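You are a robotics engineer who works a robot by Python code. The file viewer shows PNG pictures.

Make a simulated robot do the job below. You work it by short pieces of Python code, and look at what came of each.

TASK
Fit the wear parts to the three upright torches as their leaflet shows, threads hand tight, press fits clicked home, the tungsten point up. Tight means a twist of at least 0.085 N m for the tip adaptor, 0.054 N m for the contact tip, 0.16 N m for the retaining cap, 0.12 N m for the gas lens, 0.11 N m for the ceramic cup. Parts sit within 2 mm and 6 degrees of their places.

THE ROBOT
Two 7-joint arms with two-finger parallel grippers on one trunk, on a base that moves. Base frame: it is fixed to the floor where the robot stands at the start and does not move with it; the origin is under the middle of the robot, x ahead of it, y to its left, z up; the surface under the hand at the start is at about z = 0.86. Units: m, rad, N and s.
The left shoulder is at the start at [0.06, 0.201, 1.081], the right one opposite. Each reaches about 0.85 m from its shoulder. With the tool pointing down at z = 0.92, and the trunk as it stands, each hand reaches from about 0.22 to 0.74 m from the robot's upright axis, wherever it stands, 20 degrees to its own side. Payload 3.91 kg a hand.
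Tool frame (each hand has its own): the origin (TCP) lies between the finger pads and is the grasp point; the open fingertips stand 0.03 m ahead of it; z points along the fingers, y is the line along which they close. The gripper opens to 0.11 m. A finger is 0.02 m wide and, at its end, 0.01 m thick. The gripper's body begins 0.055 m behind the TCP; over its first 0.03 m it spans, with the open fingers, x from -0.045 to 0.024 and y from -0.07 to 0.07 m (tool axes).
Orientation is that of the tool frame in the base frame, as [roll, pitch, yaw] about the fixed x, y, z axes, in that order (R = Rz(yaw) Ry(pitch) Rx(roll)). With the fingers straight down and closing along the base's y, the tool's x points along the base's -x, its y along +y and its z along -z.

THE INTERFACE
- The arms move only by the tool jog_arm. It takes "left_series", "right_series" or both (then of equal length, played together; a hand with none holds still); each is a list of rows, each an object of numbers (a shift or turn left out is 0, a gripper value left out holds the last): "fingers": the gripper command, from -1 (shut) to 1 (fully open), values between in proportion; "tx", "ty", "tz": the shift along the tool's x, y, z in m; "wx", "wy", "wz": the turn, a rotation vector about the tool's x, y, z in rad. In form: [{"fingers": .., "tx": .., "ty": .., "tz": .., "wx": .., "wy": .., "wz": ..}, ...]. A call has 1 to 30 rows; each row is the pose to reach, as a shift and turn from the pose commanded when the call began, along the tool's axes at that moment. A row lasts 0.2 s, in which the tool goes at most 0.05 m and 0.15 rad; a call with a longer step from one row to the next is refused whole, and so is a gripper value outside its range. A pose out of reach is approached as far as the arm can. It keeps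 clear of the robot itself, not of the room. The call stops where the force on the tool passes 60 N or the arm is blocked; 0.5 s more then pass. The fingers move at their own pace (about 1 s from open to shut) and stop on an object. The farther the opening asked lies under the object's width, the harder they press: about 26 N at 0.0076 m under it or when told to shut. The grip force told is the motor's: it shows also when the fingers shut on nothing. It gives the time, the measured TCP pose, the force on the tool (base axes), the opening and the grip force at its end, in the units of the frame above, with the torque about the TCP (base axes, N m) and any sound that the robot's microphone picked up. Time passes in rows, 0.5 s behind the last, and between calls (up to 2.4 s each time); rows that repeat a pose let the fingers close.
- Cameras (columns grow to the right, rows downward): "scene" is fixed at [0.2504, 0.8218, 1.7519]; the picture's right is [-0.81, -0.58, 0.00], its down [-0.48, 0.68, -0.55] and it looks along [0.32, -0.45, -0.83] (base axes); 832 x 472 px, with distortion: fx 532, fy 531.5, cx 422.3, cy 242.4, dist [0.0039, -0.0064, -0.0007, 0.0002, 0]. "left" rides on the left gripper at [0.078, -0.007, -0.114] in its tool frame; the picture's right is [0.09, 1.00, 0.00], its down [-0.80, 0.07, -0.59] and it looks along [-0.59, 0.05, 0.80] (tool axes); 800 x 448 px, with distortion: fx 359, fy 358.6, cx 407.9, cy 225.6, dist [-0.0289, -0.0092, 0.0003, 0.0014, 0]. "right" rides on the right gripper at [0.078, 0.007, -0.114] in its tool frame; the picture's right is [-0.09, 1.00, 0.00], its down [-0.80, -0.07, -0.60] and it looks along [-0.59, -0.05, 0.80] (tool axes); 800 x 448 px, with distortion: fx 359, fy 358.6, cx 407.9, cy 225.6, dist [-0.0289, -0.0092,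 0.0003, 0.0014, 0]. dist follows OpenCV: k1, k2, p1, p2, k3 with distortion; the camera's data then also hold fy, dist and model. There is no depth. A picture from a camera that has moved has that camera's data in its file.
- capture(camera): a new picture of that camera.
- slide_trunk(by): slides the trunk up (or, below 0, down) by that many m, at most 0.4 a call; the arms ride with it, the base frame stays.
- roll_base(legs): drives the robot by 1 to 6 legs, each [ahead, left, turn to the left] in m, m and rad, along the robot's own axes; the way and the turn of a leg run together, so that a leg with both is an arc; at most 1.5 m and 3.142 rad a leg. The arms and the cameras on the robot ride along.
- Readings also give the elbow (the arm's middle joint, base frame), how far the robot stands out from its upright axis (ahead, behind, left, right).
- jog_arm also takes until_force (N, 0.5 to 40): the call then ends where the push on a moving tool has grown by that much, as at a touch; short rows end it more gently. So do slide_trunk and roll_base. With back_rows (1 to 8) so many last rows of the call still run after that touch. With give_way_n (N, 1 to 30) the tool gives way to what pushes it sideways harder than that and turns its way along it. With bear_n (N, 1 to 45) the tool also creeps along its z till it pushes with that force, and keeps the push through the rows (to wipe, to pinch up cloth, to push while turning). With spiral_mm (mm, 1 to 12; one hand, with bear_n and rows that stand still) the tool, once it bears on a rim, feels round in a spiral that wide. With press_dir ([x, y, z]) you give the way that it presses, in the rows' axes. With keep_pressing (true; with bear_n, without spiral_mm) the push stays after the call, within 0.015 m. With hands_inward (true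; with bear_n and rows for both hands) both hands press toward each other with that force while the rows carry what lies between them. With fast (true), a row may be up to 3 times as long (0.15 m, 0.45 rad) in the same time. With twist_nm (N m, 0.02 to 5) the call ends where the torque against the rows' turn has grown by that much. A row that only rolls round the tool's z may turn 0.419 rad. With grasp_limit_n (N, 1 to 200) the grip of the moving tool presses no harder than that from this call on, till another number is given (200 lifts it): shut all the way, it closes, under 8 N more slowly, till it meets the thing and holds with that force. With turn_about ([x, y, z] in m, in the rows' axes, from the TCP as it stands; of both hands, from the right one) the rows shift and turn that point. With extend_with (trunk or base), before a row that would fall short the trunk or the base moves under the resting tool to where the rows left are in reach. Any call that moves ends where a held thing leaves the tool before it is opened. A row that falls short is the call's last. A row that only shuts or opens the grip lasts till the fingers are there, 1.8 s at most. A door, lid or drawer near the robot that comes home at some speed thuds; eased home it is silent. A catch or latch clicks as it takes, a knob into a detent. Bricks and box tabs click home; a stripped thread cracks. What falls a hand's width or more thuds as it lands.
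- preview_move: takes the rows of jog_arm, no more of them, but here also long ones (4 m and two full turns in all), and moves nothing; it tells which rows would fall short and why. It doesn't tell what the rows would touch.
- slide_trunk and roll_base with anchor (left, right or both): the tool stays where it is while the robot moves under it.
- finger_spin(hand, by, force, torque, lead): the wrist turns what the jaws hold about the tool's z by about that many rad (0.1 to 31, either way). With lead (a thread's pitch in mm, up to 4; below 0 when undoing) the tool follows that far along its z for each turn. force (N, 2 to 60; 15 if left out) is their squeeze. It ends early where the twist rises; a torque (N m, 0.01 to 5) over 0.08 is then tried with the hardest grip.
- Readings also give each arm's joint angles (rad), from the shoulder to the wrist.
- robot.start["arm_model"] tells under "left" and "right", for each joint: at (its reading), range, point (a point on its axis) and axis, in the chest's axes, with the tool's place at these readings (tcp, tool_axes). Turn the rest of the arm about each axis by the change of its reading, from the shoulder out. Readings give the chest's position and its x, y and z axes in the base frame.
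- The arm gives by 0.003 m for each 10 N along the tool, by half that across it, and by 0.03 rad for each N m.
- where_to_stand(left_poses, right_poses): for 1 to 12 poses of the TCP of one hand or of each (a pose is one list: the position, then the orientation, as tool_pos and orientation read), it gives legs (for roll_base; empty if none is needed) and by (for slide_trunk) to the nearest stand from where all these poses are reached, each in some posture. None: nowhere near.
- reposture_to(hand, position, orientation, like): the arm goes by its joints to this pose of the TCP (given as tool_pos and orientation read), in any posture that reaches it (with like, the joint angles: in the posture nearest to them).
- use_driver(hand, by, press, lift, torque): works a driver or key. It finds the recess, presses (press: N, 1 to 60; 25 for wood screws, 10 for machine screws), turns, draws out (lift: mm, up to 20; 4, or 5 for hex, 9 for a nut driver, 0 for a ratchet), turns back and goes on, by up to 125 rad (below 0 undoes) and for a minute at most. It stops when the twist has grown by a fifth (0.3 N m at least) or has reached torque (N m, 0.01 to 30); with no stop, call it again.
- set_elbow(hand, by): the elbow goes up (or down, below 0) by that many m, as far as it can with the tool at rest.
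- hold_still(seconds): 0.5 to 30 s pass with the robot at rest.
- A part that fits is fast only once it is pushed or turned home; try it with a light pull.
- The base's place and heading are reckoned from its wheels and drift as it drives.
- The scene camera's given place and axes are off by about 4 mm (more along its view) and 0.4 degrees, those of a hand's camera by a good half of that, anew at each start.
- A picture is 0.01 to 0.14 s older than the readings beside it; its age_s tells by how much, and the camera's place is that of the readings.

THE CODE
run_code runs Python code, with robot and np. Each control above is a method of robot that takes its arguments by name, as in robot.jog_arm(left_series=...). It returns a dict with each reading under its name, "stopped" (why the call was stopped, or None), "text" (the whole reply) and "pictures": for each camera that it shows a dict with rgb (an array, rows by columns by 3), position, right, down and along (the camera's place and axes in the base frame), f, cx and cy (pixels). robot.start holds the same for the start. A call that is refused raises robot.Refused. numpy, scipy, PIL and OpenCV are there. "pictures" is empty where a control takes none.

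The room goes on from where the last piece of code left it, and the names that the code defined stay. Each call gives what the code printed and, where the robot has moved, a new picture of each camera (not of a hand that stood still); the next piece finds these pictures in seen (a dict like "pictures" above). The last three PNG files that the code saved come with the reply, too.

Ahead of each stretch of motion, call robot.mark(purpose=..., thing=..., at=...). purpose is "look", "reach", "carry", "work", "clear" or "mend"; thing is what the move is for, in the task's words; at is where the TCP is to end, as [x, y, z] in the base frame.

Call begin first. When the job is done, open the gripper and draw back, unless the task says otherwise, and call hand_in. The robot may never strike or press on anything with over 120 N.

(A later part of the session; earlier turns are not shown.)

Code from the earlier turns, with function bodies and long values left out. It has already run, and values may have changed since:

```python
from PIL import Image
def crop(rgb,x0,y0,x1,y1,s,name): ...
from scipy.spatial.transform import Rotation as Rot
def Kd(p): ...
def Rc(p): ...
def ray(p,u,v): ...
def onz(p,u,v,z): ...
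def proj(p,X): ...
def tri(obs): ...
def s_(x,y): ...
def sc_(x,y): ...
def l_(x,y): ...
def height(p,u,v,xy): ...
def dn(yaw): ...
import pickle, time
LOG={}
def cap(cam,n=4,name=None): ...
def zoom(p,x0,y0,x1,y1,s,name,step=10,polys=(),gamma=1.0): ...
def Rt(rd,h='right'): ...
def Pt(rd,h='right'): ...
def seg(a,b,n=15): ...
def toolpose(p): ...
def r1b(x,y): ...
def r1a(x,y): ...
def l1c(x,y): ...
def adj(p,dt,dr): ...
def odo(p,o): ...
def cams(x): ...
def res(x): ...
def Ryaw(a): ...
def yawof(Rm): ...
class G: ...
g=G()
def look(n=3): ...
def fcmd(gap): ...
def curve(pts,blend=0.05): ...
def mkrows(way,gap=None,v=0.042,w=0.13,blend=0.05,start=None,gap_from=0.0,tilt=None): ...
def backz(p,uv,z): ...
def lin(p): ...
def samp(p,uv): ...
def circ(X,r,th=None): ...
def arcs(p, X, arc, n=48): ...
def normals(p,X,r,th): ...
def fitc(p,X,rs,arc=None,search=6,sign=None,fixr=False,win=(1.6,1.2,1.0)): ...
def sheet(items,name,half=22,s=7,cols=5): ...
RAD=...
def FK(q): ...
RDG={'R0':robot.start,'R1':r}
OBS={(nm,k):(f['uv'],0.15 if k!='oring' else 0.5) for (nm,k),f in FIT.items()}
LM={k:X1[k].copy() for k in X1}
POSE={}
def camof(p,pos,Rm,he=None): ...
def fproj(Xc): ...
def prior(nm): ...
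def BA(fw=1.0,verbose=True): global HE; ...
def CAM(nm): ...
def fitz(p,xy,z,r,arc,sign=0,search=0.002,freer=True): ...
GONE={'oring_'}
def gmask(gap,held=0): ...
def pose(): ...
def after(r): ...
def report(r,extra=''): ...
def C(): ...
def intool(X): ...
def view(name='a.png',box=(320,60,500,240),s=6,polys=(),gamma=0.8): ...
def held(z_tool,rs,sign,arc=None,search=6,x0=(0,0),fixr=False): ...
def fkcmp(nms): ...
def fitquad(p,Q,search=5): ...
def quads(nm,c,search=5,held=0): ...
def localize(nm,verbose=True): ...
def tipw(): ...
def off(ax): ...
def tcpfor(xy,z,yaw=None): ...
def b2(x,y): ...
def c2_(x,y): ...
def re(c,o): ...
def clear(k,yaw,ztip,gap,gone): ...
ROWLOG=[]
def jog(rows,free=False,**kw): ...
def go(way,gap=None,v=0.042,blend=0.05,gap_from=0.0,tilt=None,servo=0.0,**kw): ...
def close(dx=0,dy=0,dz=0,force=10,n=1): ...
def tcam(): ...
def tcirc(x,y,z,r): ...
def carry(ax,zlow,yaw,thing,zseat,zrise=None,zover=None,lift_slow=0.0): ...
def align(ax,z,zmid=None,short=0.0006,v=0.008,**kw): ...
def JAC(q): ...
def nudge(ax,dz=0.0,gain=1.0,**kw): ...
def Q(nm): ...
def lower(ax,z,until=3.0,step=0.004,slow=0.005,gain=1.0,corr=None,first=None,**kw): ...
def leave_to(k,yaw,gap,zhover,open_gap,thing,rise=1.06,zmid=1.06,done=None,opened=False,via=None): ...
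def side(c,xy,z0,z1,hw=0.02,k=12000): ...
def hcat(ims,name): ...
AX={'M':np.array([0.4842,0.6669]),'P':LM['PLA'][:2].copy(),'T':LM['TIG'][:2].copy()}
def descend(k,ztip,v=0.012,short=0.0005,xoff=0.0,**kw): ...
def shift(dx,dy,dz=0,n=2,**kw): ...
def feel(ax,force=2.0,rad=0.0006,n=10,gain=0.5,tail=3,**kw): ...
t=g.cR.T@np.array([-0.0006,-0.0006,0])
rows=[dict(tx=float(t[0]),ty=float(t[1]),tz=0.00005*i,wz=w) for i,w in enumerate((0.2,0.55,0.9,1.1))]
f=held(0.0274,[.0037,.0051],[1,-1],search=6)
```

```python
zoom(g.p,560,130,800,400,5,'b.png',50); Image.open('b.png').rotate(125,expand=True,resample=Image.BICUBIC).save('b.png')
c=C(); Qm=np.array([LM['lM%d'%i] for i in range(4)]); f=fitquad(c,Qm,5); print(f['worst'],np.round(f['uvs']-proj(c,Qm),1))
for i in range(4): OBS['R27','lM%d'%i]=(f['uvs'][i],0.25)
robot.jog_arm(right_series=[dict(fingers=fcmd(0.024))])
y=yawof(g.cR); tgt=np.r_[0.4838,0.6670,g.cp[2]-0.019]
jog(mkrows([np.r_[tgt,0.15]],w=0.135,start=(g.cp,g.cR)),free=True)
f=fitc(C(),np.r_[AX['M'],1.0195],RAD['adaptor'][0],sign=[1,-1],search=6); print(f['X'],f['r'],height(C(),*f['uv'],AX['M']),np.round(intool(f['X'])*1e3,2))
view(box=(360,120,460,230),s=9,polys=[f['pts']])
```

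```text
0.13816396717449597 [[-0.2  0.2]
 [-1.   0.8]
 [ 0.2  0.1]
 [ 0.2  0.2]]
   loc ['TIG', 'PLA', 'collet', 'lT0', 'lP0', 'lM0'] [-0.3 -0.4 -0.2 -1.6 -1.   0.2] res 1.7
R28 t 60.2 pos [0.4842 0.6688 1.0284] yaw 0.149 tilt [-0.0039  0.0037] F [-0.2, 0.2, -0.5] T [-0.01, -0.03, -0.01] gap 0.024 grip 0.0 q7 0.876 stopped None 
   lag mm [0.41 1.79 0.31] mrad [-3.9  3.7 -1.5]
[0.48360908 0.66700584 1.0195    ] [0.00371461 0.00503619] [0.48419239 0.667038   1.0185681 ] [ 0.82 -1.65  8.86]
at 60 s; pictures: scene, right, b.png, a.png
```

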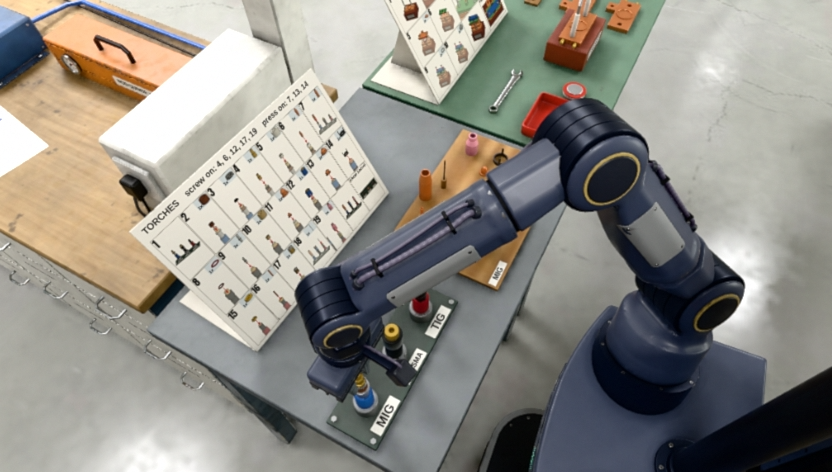

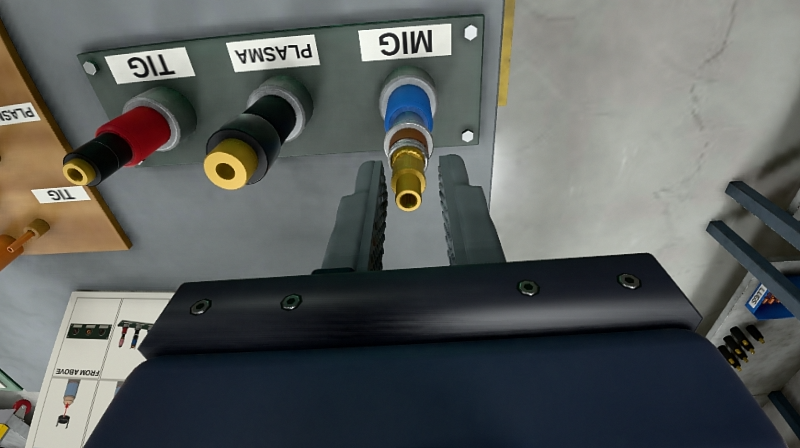

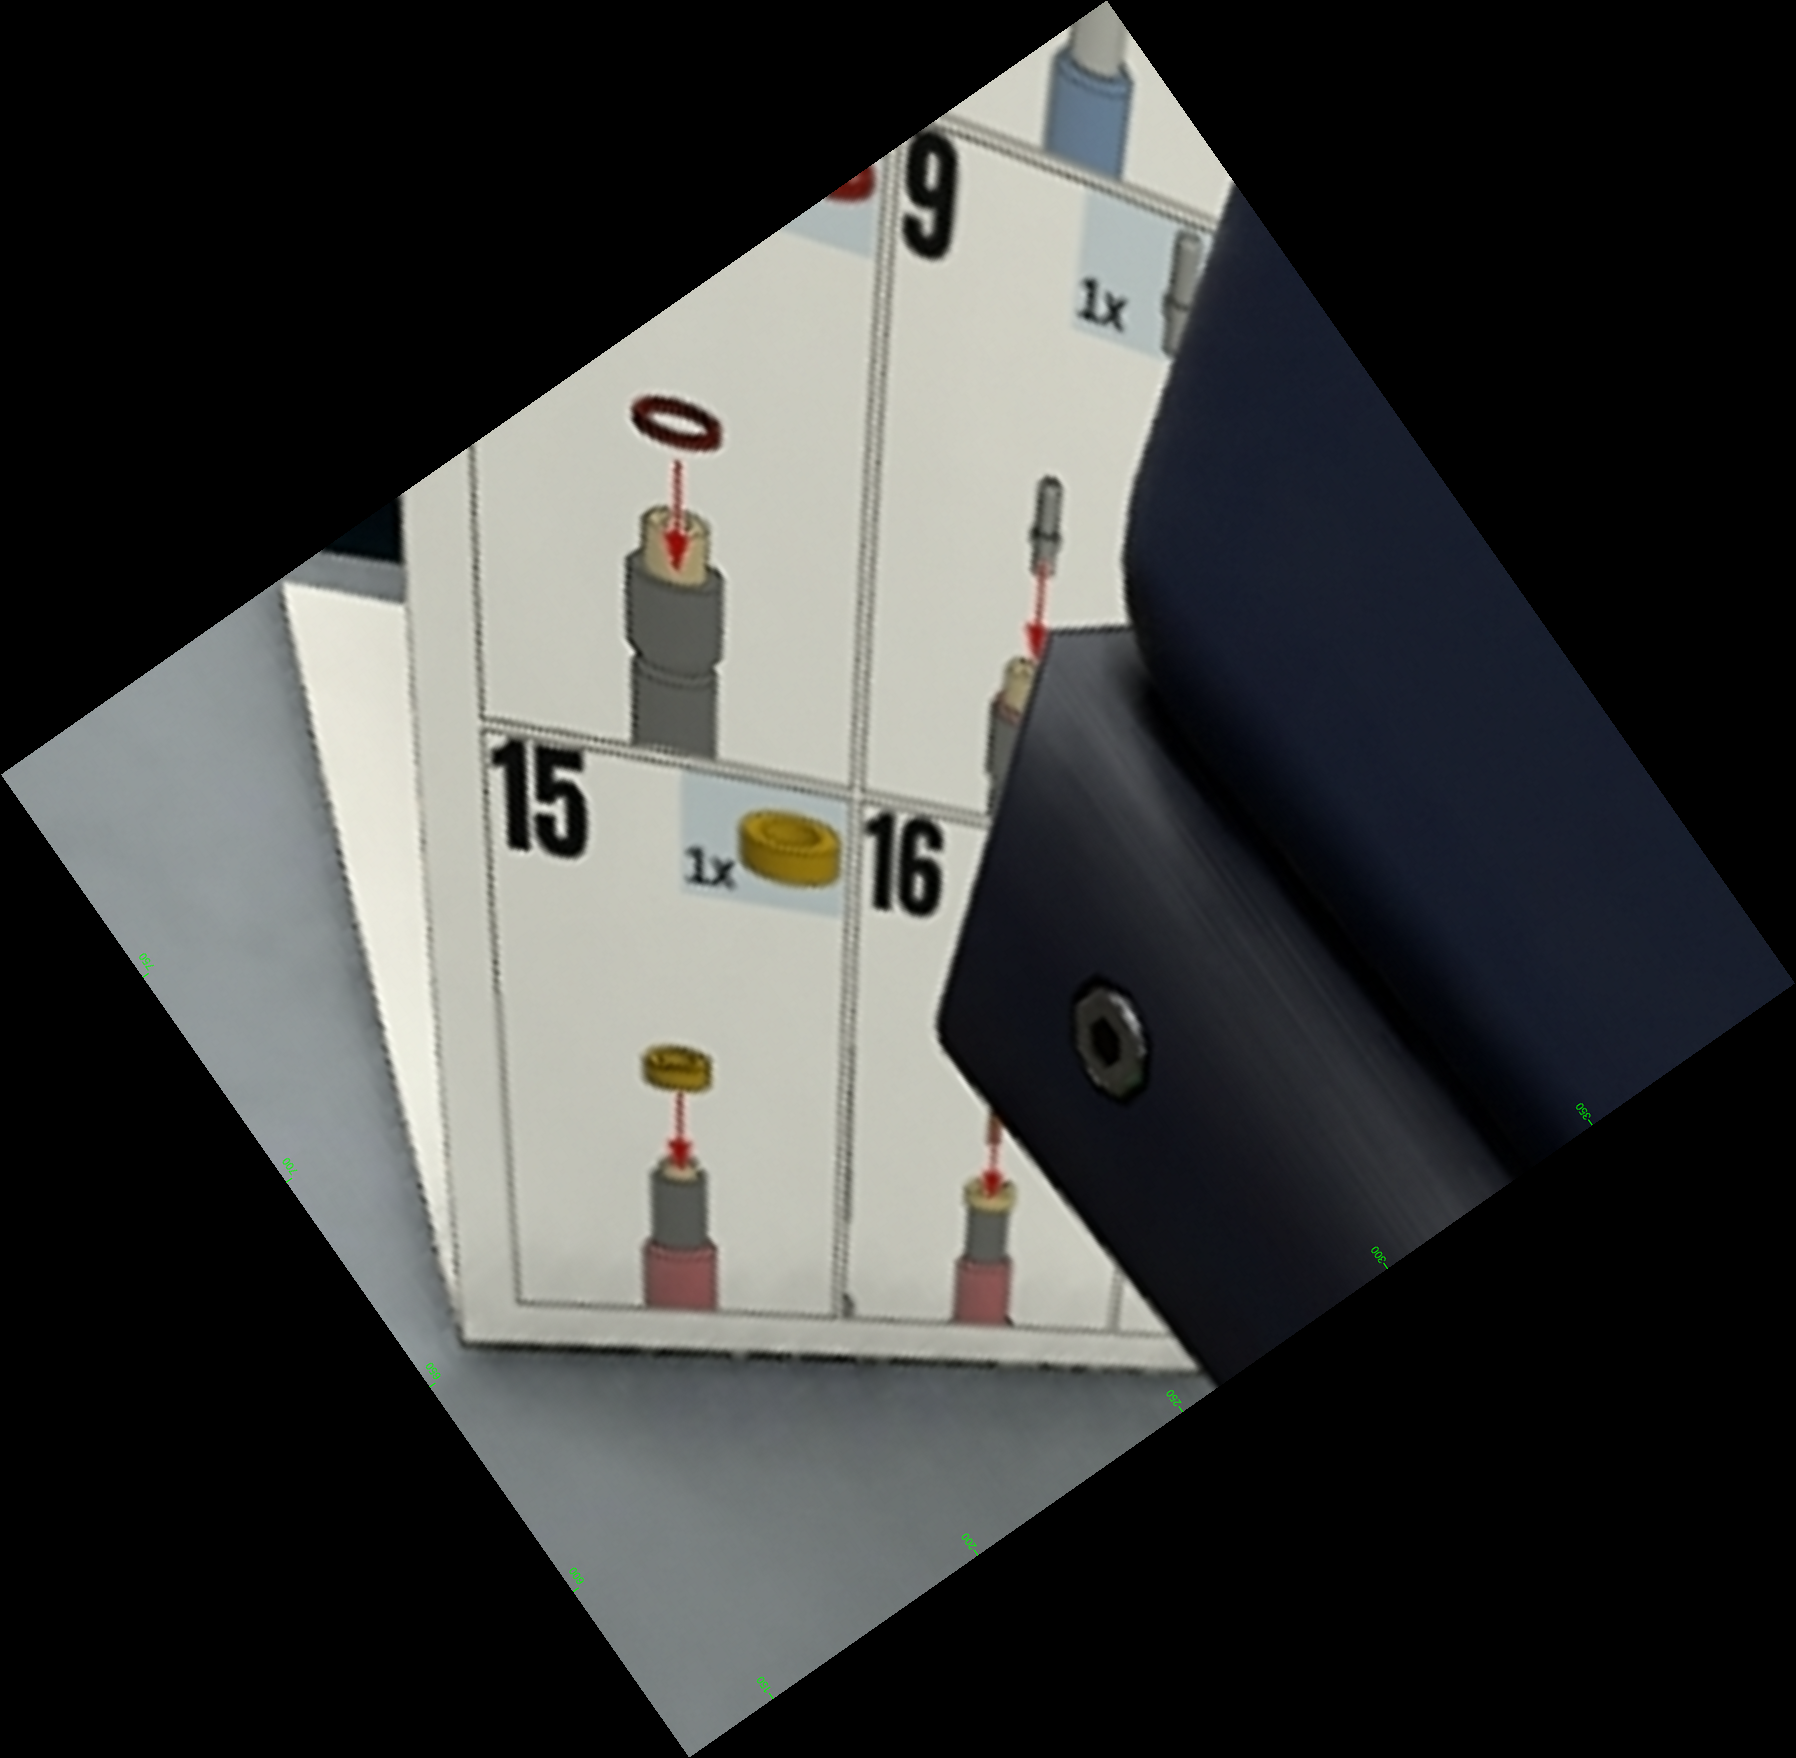

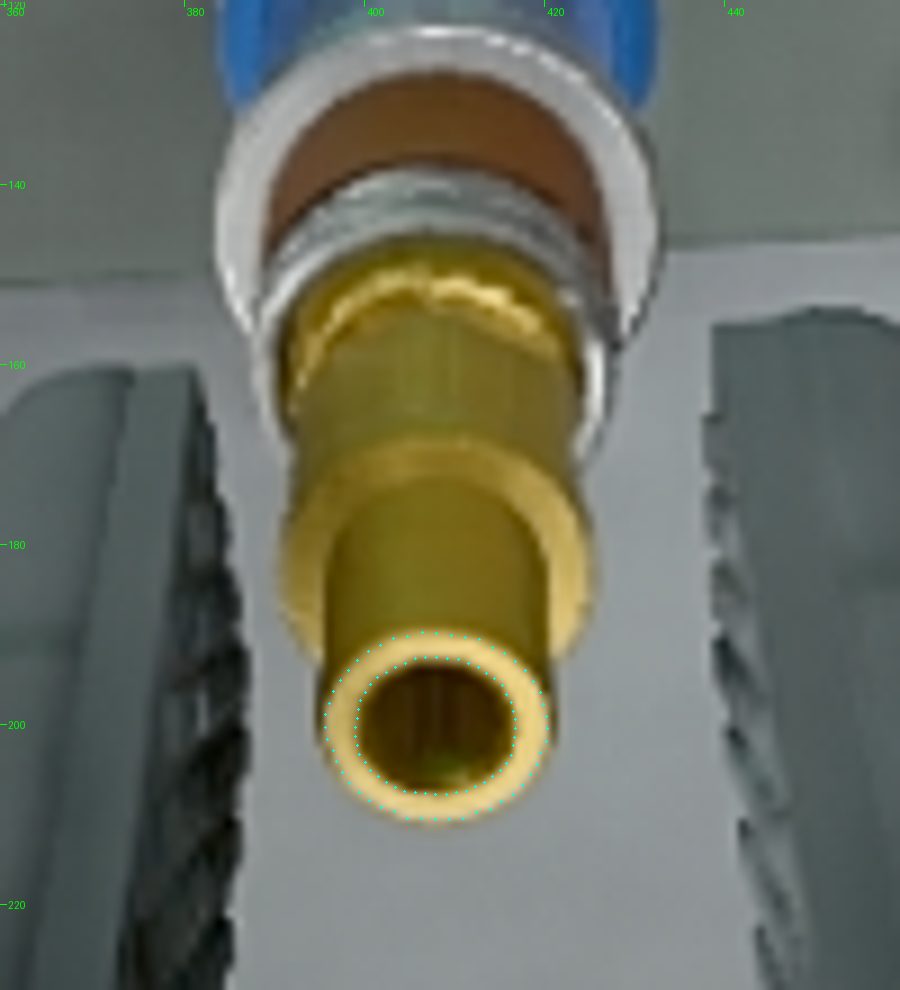

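```python
shift(0.0003,-0.0012,0.0005,n=1)
def spin(by,torque,lead,force=15):
    p0=pose()[0].copy(); r=robot.finger_spin(hand='right',by=by,force=force,torque=torque,lead=lead); after(r)
    y=yawof(pose()[1]); g.cR=Rot.from_rotvec([0,0,y+0.003-yawof(g.cR)]).as_matrix()@g.cR; g.cp[2]=pose()[0][2]
    print('   moved',np.round((pose()[0]-p0)*1e3,2)); return r
r=spin(31,0.11,1.0)
f=fitc(C(),np.r_[AX['M'],1.015],RAD['adaptor'][0],sign=[1,-1],search=10); print(f['X'],f['r'],height(C(),*f['uv'],AX['M']))
view(box=(360,120,460,230),s=9,polys=[f['pts']])
```

```text
loc ['TIG', 'PLA', 'lT0', 'bT0'] [-0.2  0.2 -0.3 -1.  -0.7 -0. ] res 0.9
R29 t 60.6 pos [0.4832 0.6669 1.0274] yaw 0.146 tilt [-0.0035  0.0039] F [-0.7, -0.6, -0.3] T [0.0, 0.0, 0.01] gap 0.024 grip 0.0 q7 0.88 stopped None 
   lag mm [-0.58  0.85 -0.15] mrad [-3.5  3.9 -4.1]
   asked [ 0.3 -1.2  0.5] got [ 1.31 -1.73  0.93]
   loc ['lens', 'PLA', 'bP0', 'bT0'] [ 0.2 -0.3  0.2  0.3 -1.5 -0.1] res 1.2
R30 t 120.7 pos [0.4845 0.6678 1.0253] yaw -2.490 tilt [0.0016 0.0047] F [0.0, 0.0, -0.1] T [0.0, 0.01, 0.01] gap 0.025 grip 0.0 q7 3.014 stopped None 
   > right_mean force: [0.14, -0.78, -0.58]
   > fingers rolled: 18.326
   > strokes: 7
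   moved [ 1.38  0.87 -2.13]
[0.48466908 0.66699492 1.015     ] [0.0032079  0.00479754] [0.48430068 0.66674911 1.01430484]
at 121 s; pictures: scene, right, a.png
```

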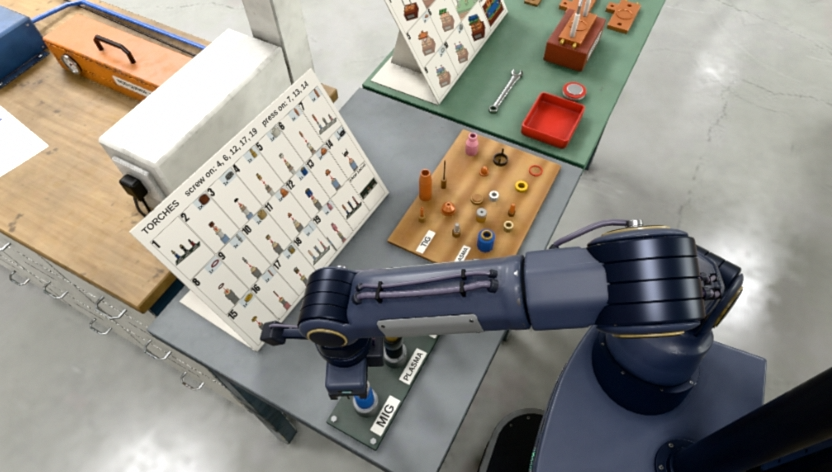

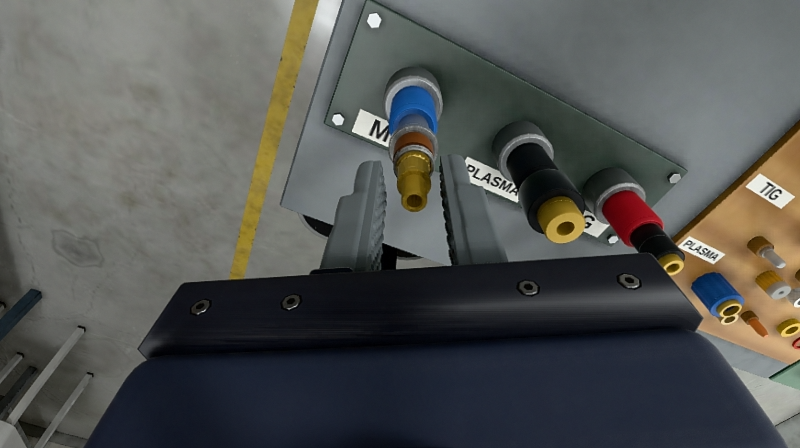

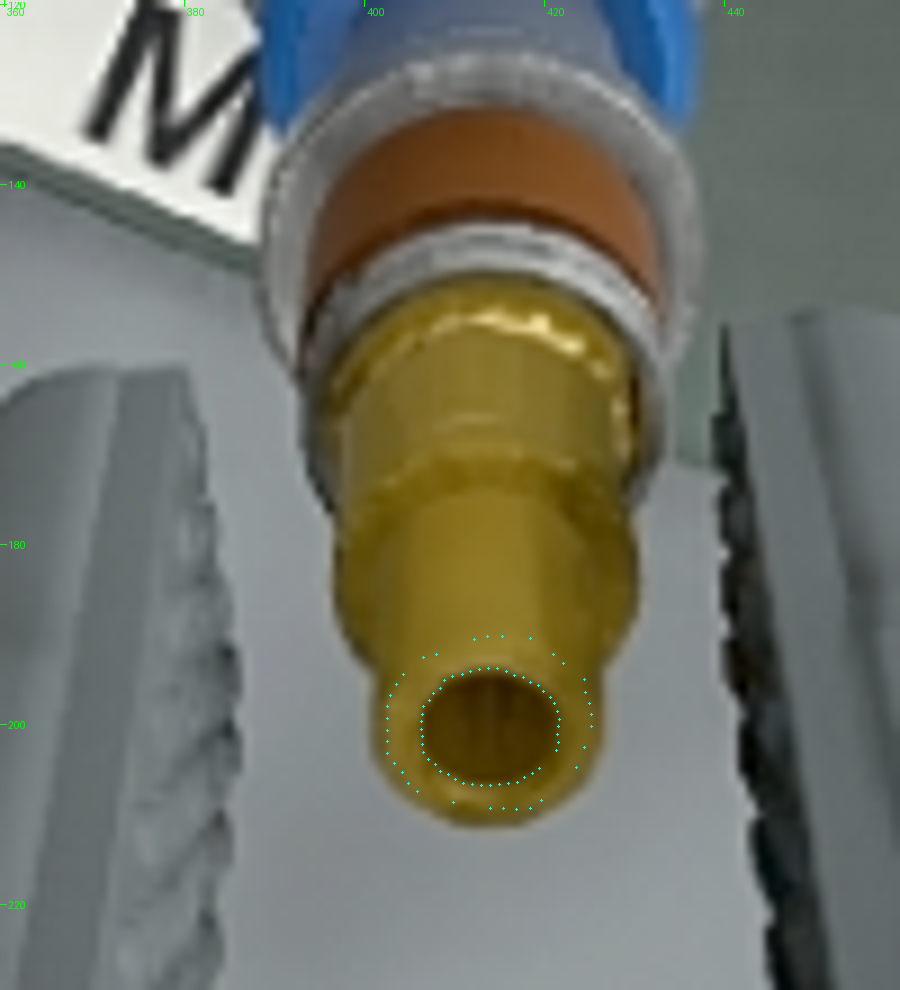

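```python
print(g.r['text'][g.r['text'].index('right_joint angles'):])
def roll(a,**kw):
    n=int(np.ceil(abs(a)/0.40))+1; s=np.cumsum([.5]+[1]*(n-2)+[.5]); s=s/s[-1]
    return jog([dict(wz=float(a*x)) for x in s],**kw)
roll(-2.75)
f=fitc(C(),np.r_[AX['M'],1.015],RAD['adaptor'][0],sign=[1,-1],search=8); print(f['X'],f['r'],height(C(),*f['uv'],AX['M']))
print(g.r['right_joint angles'],g.r['text'][g.r['text'].index('right joints allow'):][:80])
```

```text
right_joint angles: [-1.169, 1.045, -0.909, 1.337, 0.482, 1.246, 3.014]
right_elbow: [0.2306, 0.5187, 1.3326]
trunk travel left (down, up): [-0.525, 0.065]
robot x, y, heading: [0.0571, 0.4852, 0.215]
stands out: [0.556, 0.287, 0.414, 0.294]
chest position: [0.0582, 0.4885, 1.0795]
chest axes: [[0.9766, 0.2152, -0.0011], [-0.2152, 0.9766, -0.0012], [0.0009, 0.0014, 1.0]]
fingers rolled: 18.326
strokes: 7
   loc ['TIG', 'PLA', 'lP0', 'lM0'] [ 0.1 -0.3  0.5 -1.3 -0.7 -1.1] res 1.8
R31 t 122.9 pos [0.4838 0.6688 1.0253] yaw 0.267 tilt [0.0007 0.0051] F [-0.5, 0.4, 0.0] T [-0.02, 0.01, 0.01] gap 0.025 grip 0.1 q7 0.621 stopped None 
   lag mm [ 0.04  2.81 -0.02] mrad [0.7 5.1 3.8]
[0.48412427 0.66688404 1.015     ] [0.00374839 0.00506367] [0.48420041 0.66689775 1.01487605]
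[-0.85, 0.867, -0.284, 1.337, -0.063, 1.173, 0.621] right joints allow a turn about the tool's z of: [2.967, -4.189]
trunk travel le
at 123 s; pictures: scene, right
```

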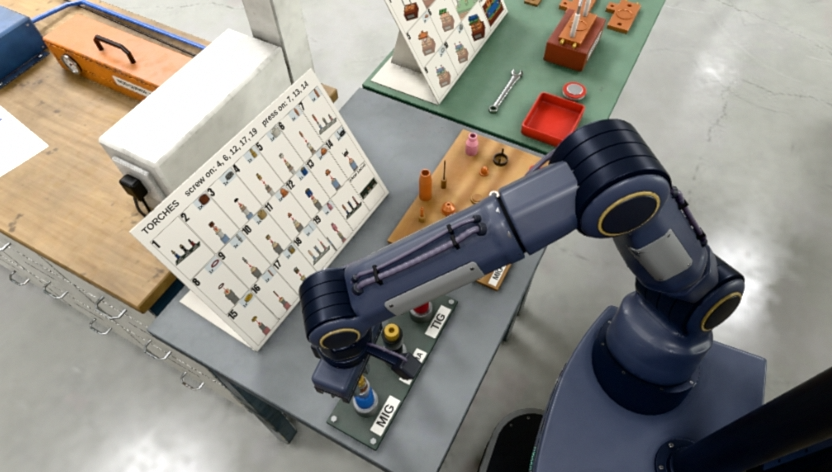

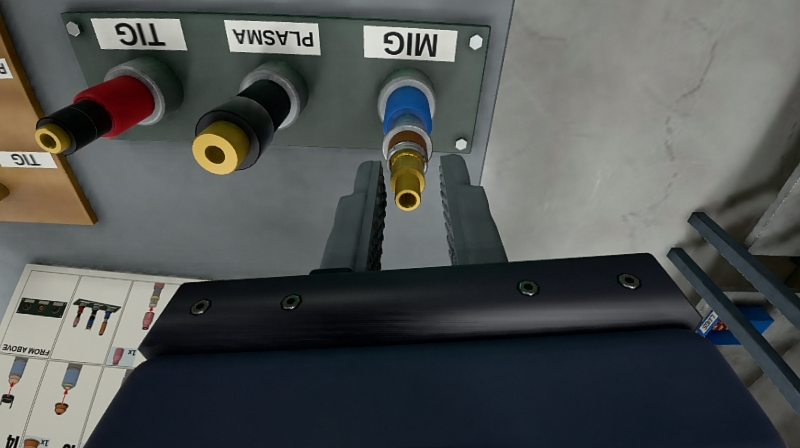

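```python
t=intool(np.r_[AX['M'],1.0]); shift(t[0]*.7,t[1]*.7,0.0005,n=1)
r=spin(31,0.11,1.25)
f=fitc(C(),np.r_[AX['M'],1.0125],RAD['adaptor'][0],sign=[1,-1],search=8); print(f['X'],f['r'],height(C(),*f['uv'],AX['M']))
view(box=(360,120,460,230),s=9,polys=[f['pts']])
```

```text
loc ['TIG', 'PLA', 'lT0', 'lP0'] [ 0.3 -0.3  0.6 -0.5 -0.  -0. ] res 0.7
R32 t 123.6 pos [0.484  0.6671 1.0247] yaw 0.264 tilt [0.0013 0.0056] F [1.0, 0.2, 0.2] T [0.0, -0.02, 0.01] gap 0.025 grip 0.0 q7 0.621 stopped None 
   lag mm [-0.16  2.39 -0.11] mrad [1.3 5.6 0.5]
   asked [-0.01 -1.43  0.5 ] got [ 0.29 -1.77  0.58]
   loc ['shield', 'TIG', 'PLA', 'lT0', 'lP0', 'lM0', 'bP0', 'bT0'] [ 0.4  0.2  0.5  0.2 -0.7 -0.3] res 1.1
R33 t 158.1 pos [0.484  0.667  1.0242] yaw 0.021 tilt [-0.0166  0.0151] F [-0.2, 0.3, -0.5] T [-0.02, 0.01, -0.01] gap 0.0246 grip 0.1 q7 0.883 stopped the twist at the wrist rose to the torque asked for 
   > right_mean force: [0.04, 0.18, -0.01]
   > fingers rolled: 6.458
   > strokes: 5
   > stopped: the twist at the wrist rose to the torque asked for
   moved [ 0.02 -0.06 -0.52]
[0.48493575 0.66687995 1.0125    ] [0.00379222 0.00510955] [0.48420235 0.66693266 1.01369947]
at 158 s; pictures: scene, right, a.png
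```

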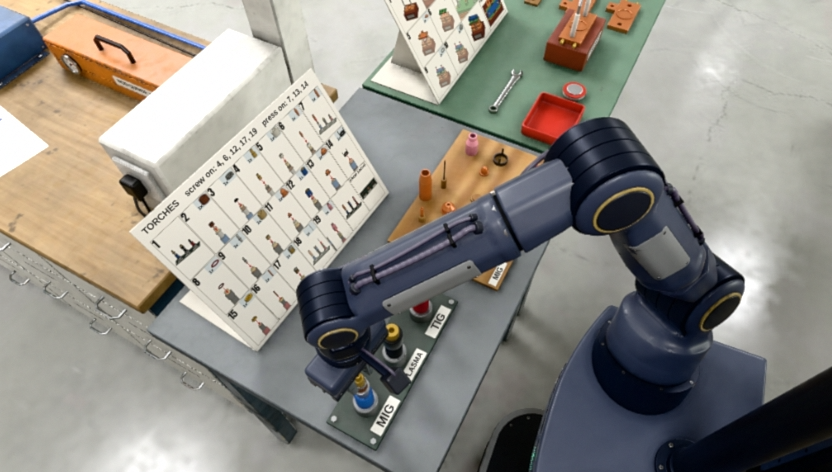

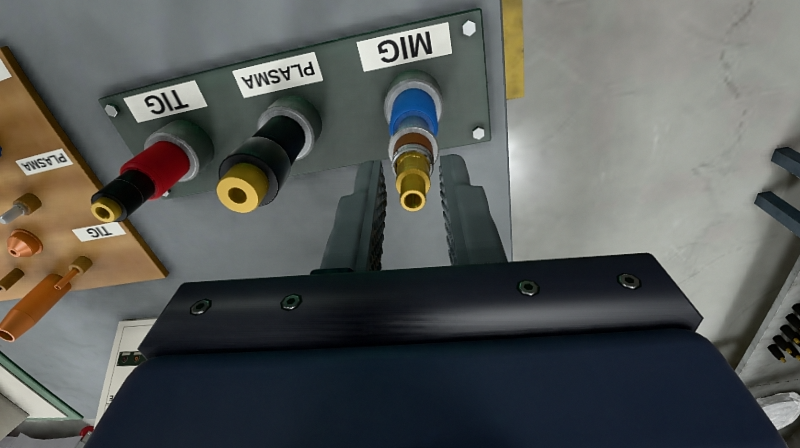

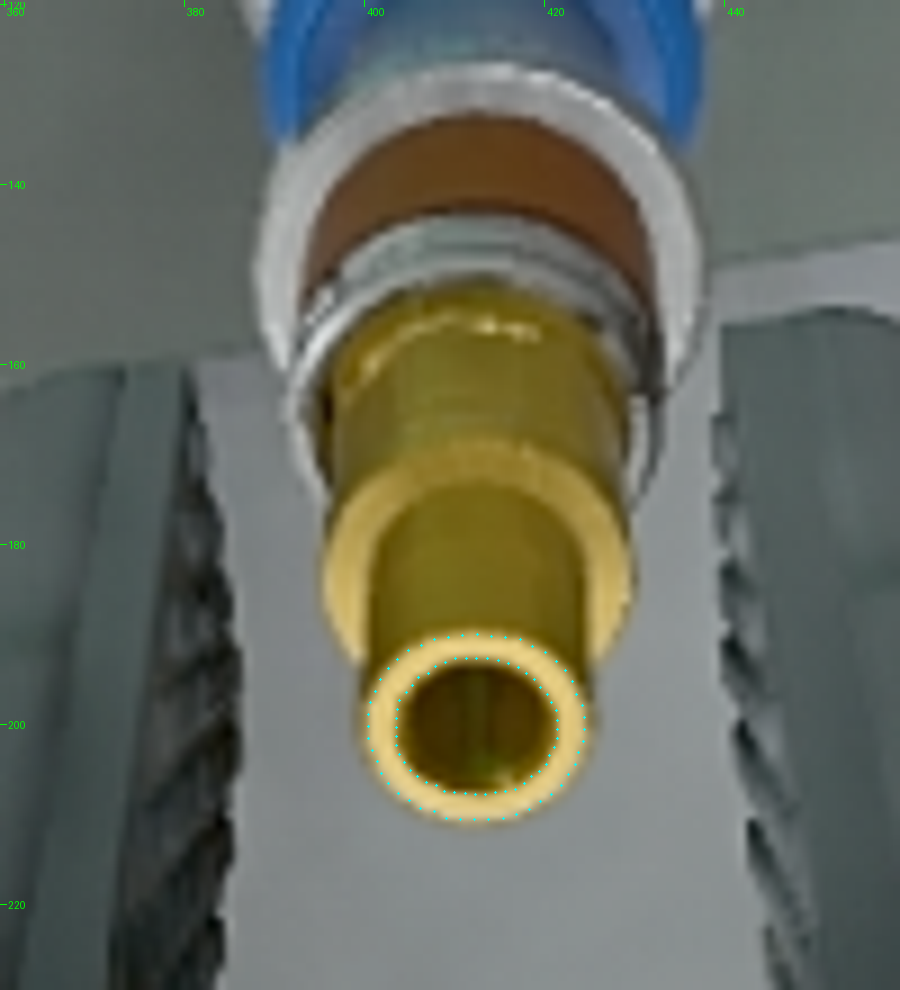

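```python
for k in [k for k in OBS if k[0]=='R27']: OBS[k]=(OBS[k][0],0.4)
t0=time.time(); BA(verbose=False); print(time.time()-t0)
for k in ('PLA','TIG','flange','white','lM0','lP0','lT0','bT0','bM0','bP0'): print(k,np.round(LM[k],4))
print(2*LM['PLA'][:2]-LM['TIG'][:2])
def reinit():
    p,Rm=pose(); g.cp=p.copy(); g.cR=Rot.from_rotvec([0.001,-0.002,0.002]).as_matrix()@Rm
reinit()
leave_to('white',0.7,0.032,0.880+0.03+0.014,0.032,'white diffuser (step 5)',rise=1.085,zmid=1.03,done='tip adaptor',opened=True)
view(box=(350,90,470,210),s=8)
```

```text
HE [ 1.79 -1.64 -2.74 -0.15  1.8  -0.32] +- [0.23 0.12 0.72 0.48 0.76 0.48] fg [0.58 1.02 0.29] rms px 0.071 fing [ 0.2 -0.3  0.1  0.3 -0.2 -0.  -0.1 -0.  -0.1  0.3  0.5  0.3]
dp rms [0.35 0.4  0.3  0.54 0.48 0.53] outliers []
2.9979748725891113
PLA [0.496  0.5727 0.9801]
TIG [0.508  0.4785 0.9702]
flange [0.4838 0.667  0.9637]
white [0.537  0.1737 0.8805]
lM0 [0.4423 0.6292 0.8667]
lP0 [0.4542 0.5353 0.8679]
lT0 [0.4664 0.4406 0.8673]
bT0 [0.5866 0.3163 0.8679]
bM0 [0.432  0.2964 0.8676]
bP0 [0.5093 0.3064 0.8677]
[0.48405162 0.66698266]
   loc ['white', 'swirl', 'pink', 'bM0'] [-0.2  0.5  0.1  0.1 -0.1  0.7] res 1.9
R34 t 162.7 pos [0.5374 0.1757 0.9219] yaw 0.700 tilt [ 0.0005 -0.0017] F [-0.5, 0.3, -1.1] T [-0.03, -0.01, -0.01] gap 0.0316 grip 0.1 q7 -0.892 stopped None 
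   lag mm [ 0.34  1.95 -2.08] mrad [ 0.5 -1.7 -0.5]
   err mm [ 0.34  1.95 -2.08] rows 17
at 163 s; pictures: scene, right, a.png
```

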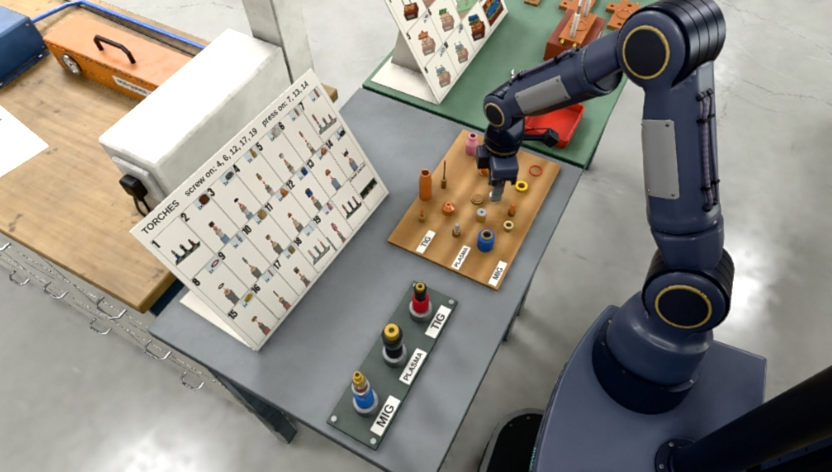

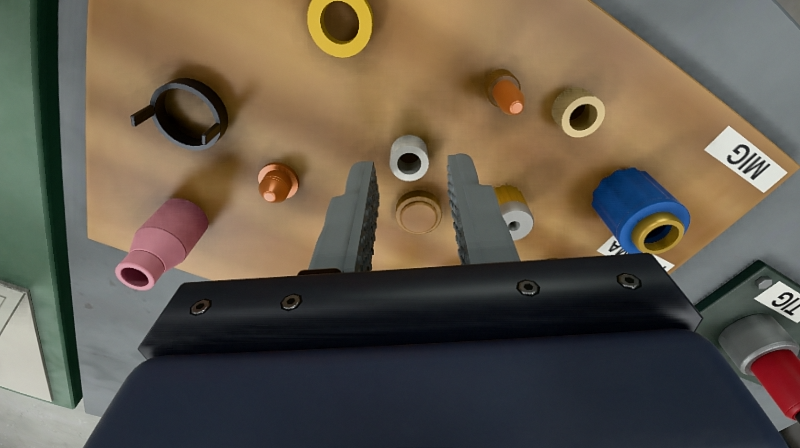

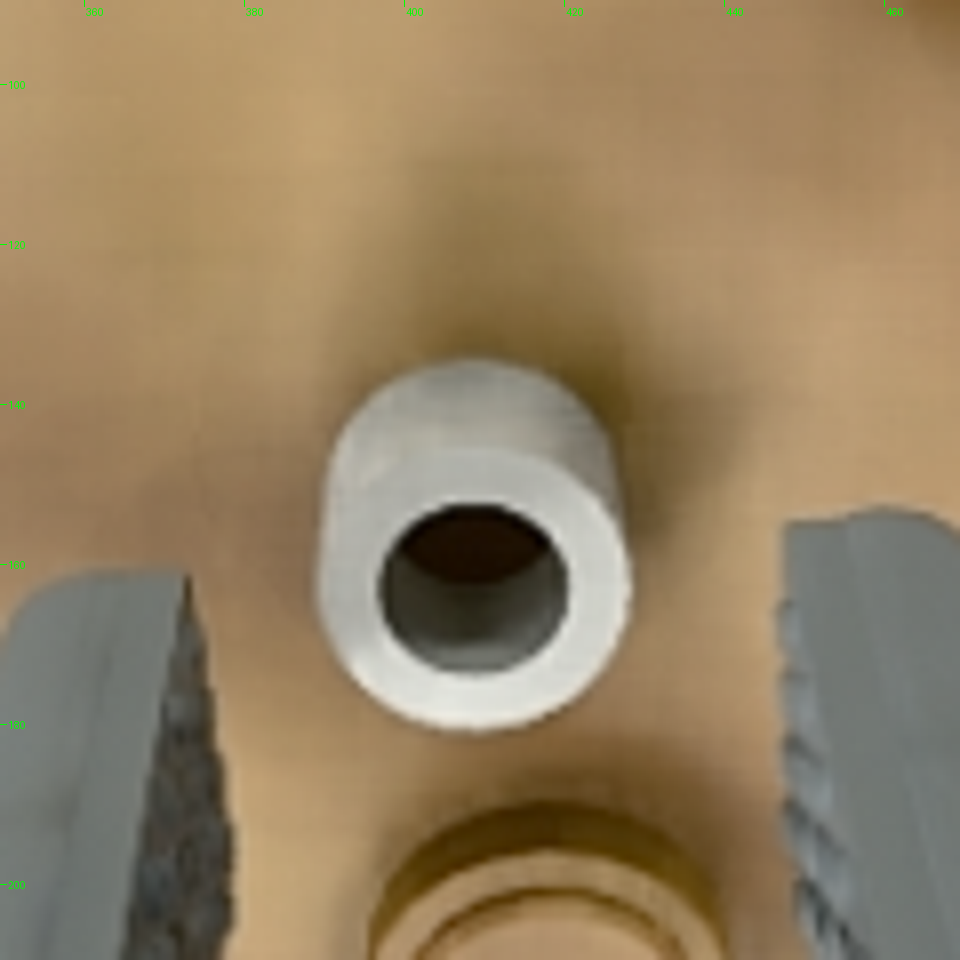

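```python
ZB=0.8675; AX={'M':np.array([0.4840,0.6670]),'P':LM['PLA'][:2].copy(),'T':LM['TIG'][:2].copy()}
def pick(k,ztip,force,heldlen,tol=0.0012,ztol=0.0012):
    t=descend(k,ztip); dz=pose()[0][2]-0.03-ztip
    GONE.add(k); g.held=heldlen
    if np.hypot(t[0],t[1])>tol or abs(dz)>ztol: close(t[0]*.75,t[1]*.75,dz*.75,force=force)
    else: close(force=force)
    g.zt=pose()[0][2]-LM[k][2]; g.zb=pose()[0][2]-ZB; print('   top, bottom at tool z',round(g.zt,4),round(g.zb,4))
pick('white',ZB+0.0035,10,0.005)
f=held(g.zt,[.0058],[1]); view(box=(360,130,460,220),s=9,polys=[f['pts'],tcirc(*f['t'][:2],g.zb,.0095)])
```

```text
loc ['white', 'swirl', 'pink'] [-0.3 -0.9  0.3 -0.8  0.1  1.5] res 1.3
R35 t 163.9 pos [0.5374 0.1739 0.9018] yaw 0.699 tilt [-0.0004 -0.0015] F [0.8, -0.3, -0.6] T [-0.01, 0.0, -0.03] gap 0.0316 grip 0.1 q7 -0.908 stopped None 
   lag mm [ 0.53  1.29 -1.  ] mrad [-0.4 -1.5 -0.9]
   part in tool [ 0.35  0.15 21.29] tips z 0.8718
   loc ['swirl', 'pink'] [-0.1  0.6  0.3 -0.5 -0.3  1.6] res 0.4
R36 t 165.5 pos [0.5376 0.1732 0.9024] yaw 0.700 tilt [0.0006 0.0029] F [-0.6, -0.6, 1.0] T [0.01, 0.01, -0.03] gap 0.018 grip 10.0 q7 -0.909 stopped None 
   > right_mean force: [-0.2, 0.08, 0.09]
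   lag mm [ 0.71  0.39 -0.2 ] mrad [ 0.6  2.9 -0.5]
   top, bottom at tool z 0.0219 0.0349
   held [ 0.05  0.07 21.94] r [5.85] rms 0.06 48
at 166 s; pictures: scene, right, a.png
```

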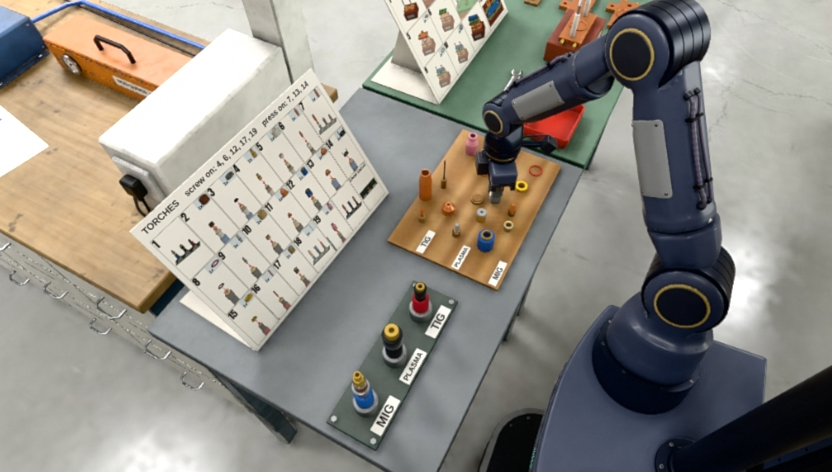

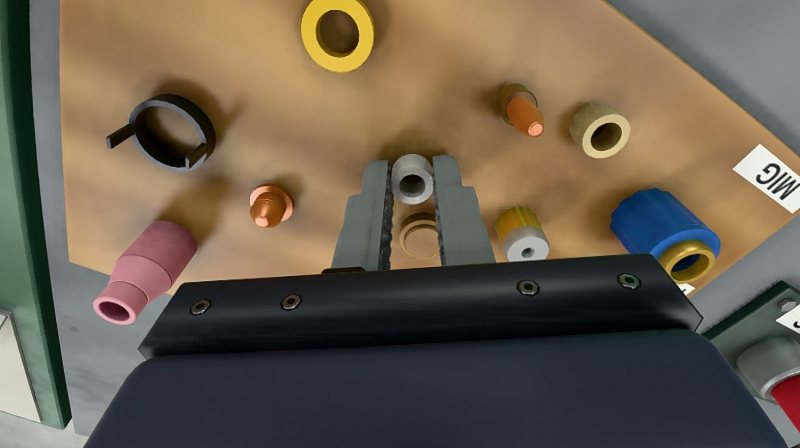

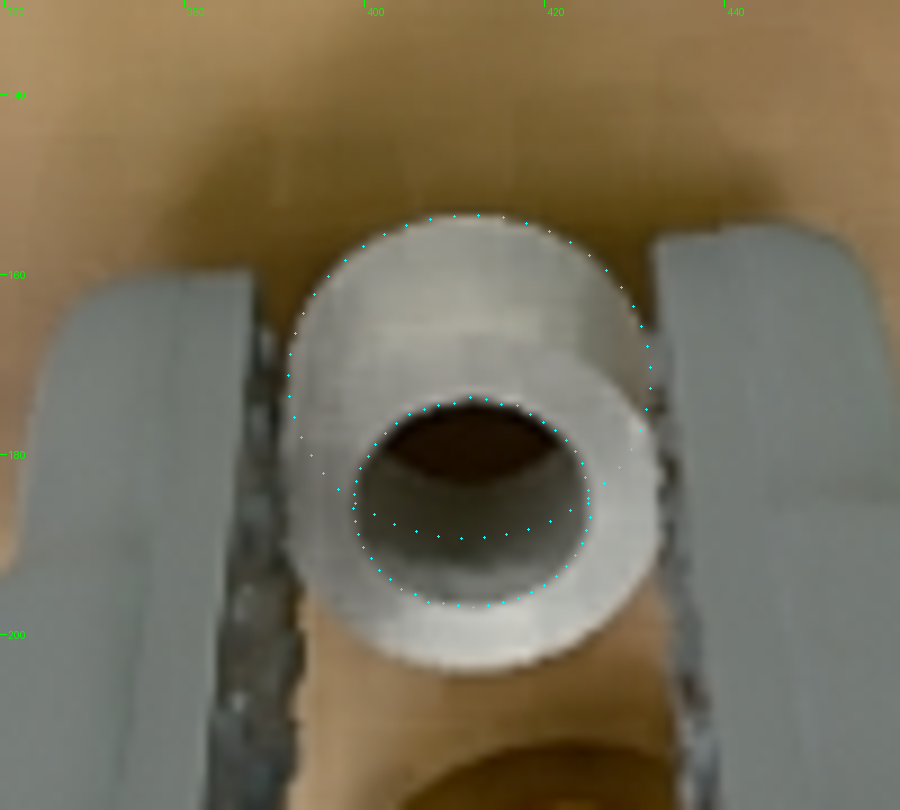

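```python
g.tip=np.r_[f['t'][:2],g.zb]; uv0=f['uv']
carry('M',1.0245,0.15,'white diffuser onto the tip adaptor',1.000,zrise=1.05)
f=held(g.zt,[.0058],[1],arc=[60,300]); print(f['uv']-uv0); view(box=(360,110,460,220),s=8,polys=[f['pts'],tcirc(*f['t'][:2],g.zb,.0095)])
```

```text
loc ['TIG', 'PLA', 'lT0', 'lM0', 'bP0', 'bT0'] [-0.3  0.  -0.5 -0.8  0.6 -1.1] res 1.4
R37 t 170.0 pos [0.4849 0.6674 1.0612] yaw 0.154 tilt [ 0.0012 -0.0039] F [0.1, -0.7, 0.7] T [0.03, 0.01, -0.02] gap 0.018 grip 9.9 q7 0.778 stopped None 
   lag mm [0.87 0.51 1.77] mrad [ 1.2 -3.9  3.6]
   err mm [0.87 0.51 1.77] rows 18
   lower end z 1.0263 off mm [1.01 0.55]
   held [-0.01  0.09 21.94] r [5.85] rms 0.05 41
[0.06384118 0.10882819]
at 170 s; pictures: scene, right, a.png
```

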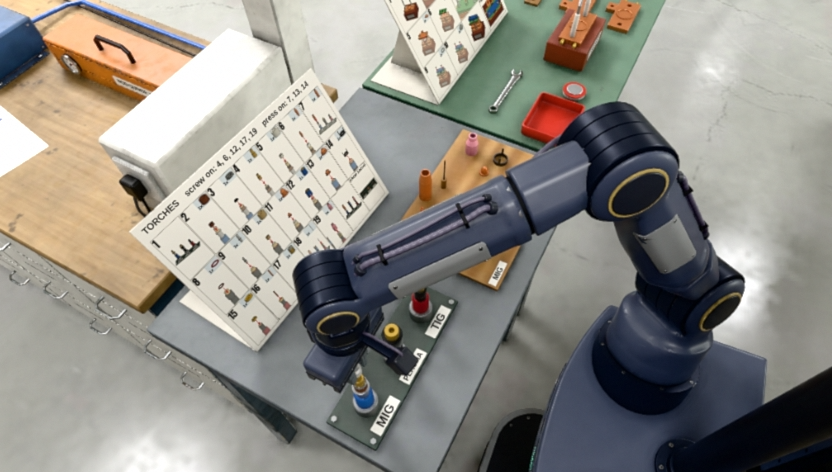

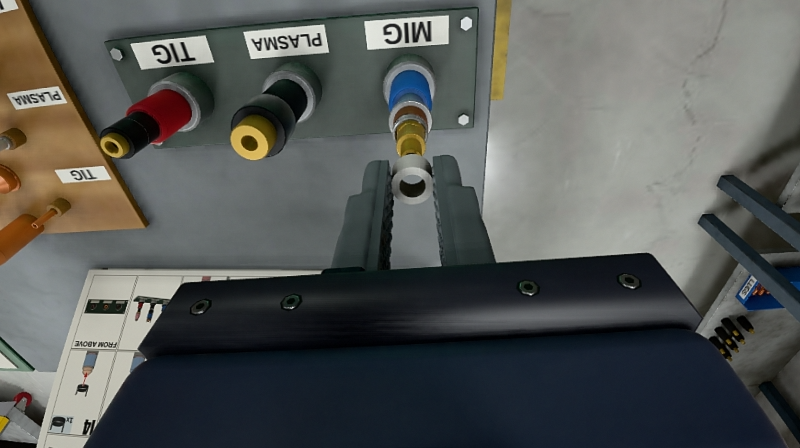

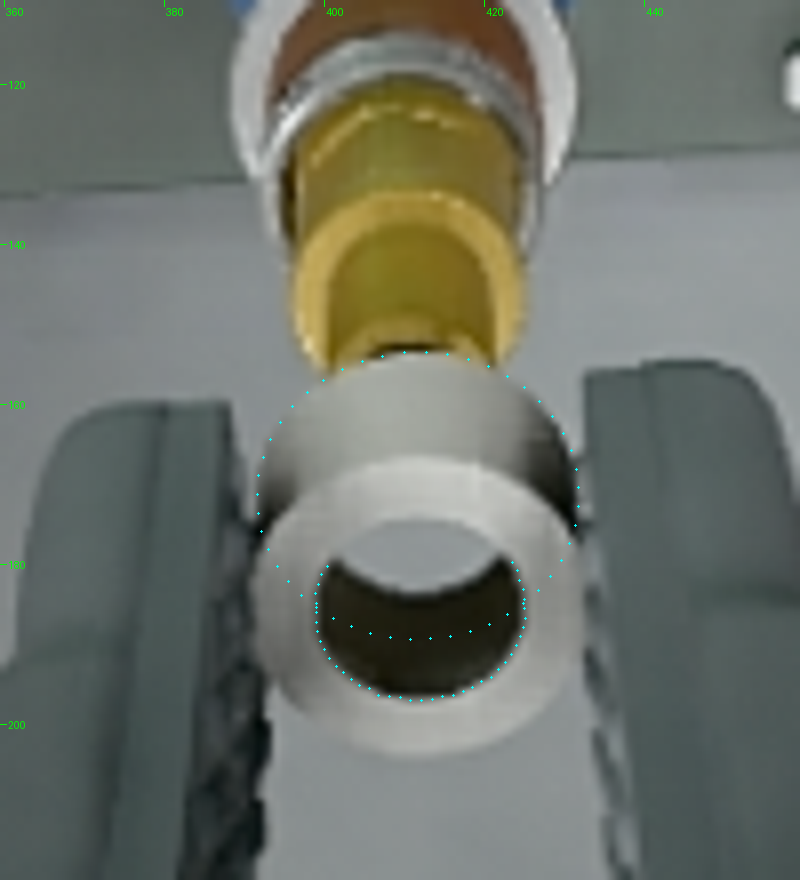

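```python
def insert(ax,zrim,zseat,until=2.5,step=0.003,g1=0.6,g2=0.6,over=0.0025):
    e=tipw(); d=(AX[ax]-e[:2])*g1; y=yawof(g.cR); dz=zrim+over-e[2]
    jog(mkrows([np.r_[g.cp+np.r_[d,dz*.4],y],np.r_[g.cp+np.r_[d,dz],y]],v=0.006,blend=0.002,start=(g.cp,g.cR))); o=off(ax)
    lower(ax,zseat-0.003,until=until,step=step,gain=g2); return tipw()[2]
z=insert('M',1.0142,1.000)
view(box=(360,120,460,230),s=8)
```

```text
loc ['TIG', 'PLA', 'lT0', 'bT0'] [-0.2 -0.2  0.  -0.2  0.7 -0.4] res 0.6
R38 t 171.1 pos [0.4841 0.667  1.0512] yaw 0.153 tilt [ 0.0004 -0.004 ] F [-0.7, 0.4, 0.2] T [0.01, -0.01, 0.0] gap 0.018 grip 9.4 q7 0.78 stopped None 
   lag mm [0.53 0.36 1.1 ] mrad [ 0.4 -4.   2.9]
   lower end z 1.0163 off mm [0.2  0.12]
   loc ['TIG', 'PLA', 'lT0', 'lP0', 'bT0'] [ 0.3  0.2 -0.7  0.5  0.  -0.6] res 0.6
R39 t 172.3 pos [0.4846 0.6676 1.0496] yaw 0.153 tilt [ 0.0011 -0.0028] F [-1.1, -0.3, -0.2] T [0.01, 0.06, 0.02] gap 0.018 grip 10.6 q7 0.778 stopped stopped in row 3 (right hand): the force on the tool changed by as much as was asked; the commanded pose now lies on the row's line, as far along as the tool got 
   > stopped in row 3 (right hand): the force on the tool changed by as much as was asked; the commanded pose now lies on the row's line, as far along as the tool got
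   lag mm [1.12 0.98 0.  ] mrad [ 1.1 -2.8  3.4]
   corr [-0.12 -0.07] got [ 0.43  0.57 -1.65]
   lower end z 1.0146 off mm [0.63 0.69]
at 172 s; pictures: scene, right, a.png
```

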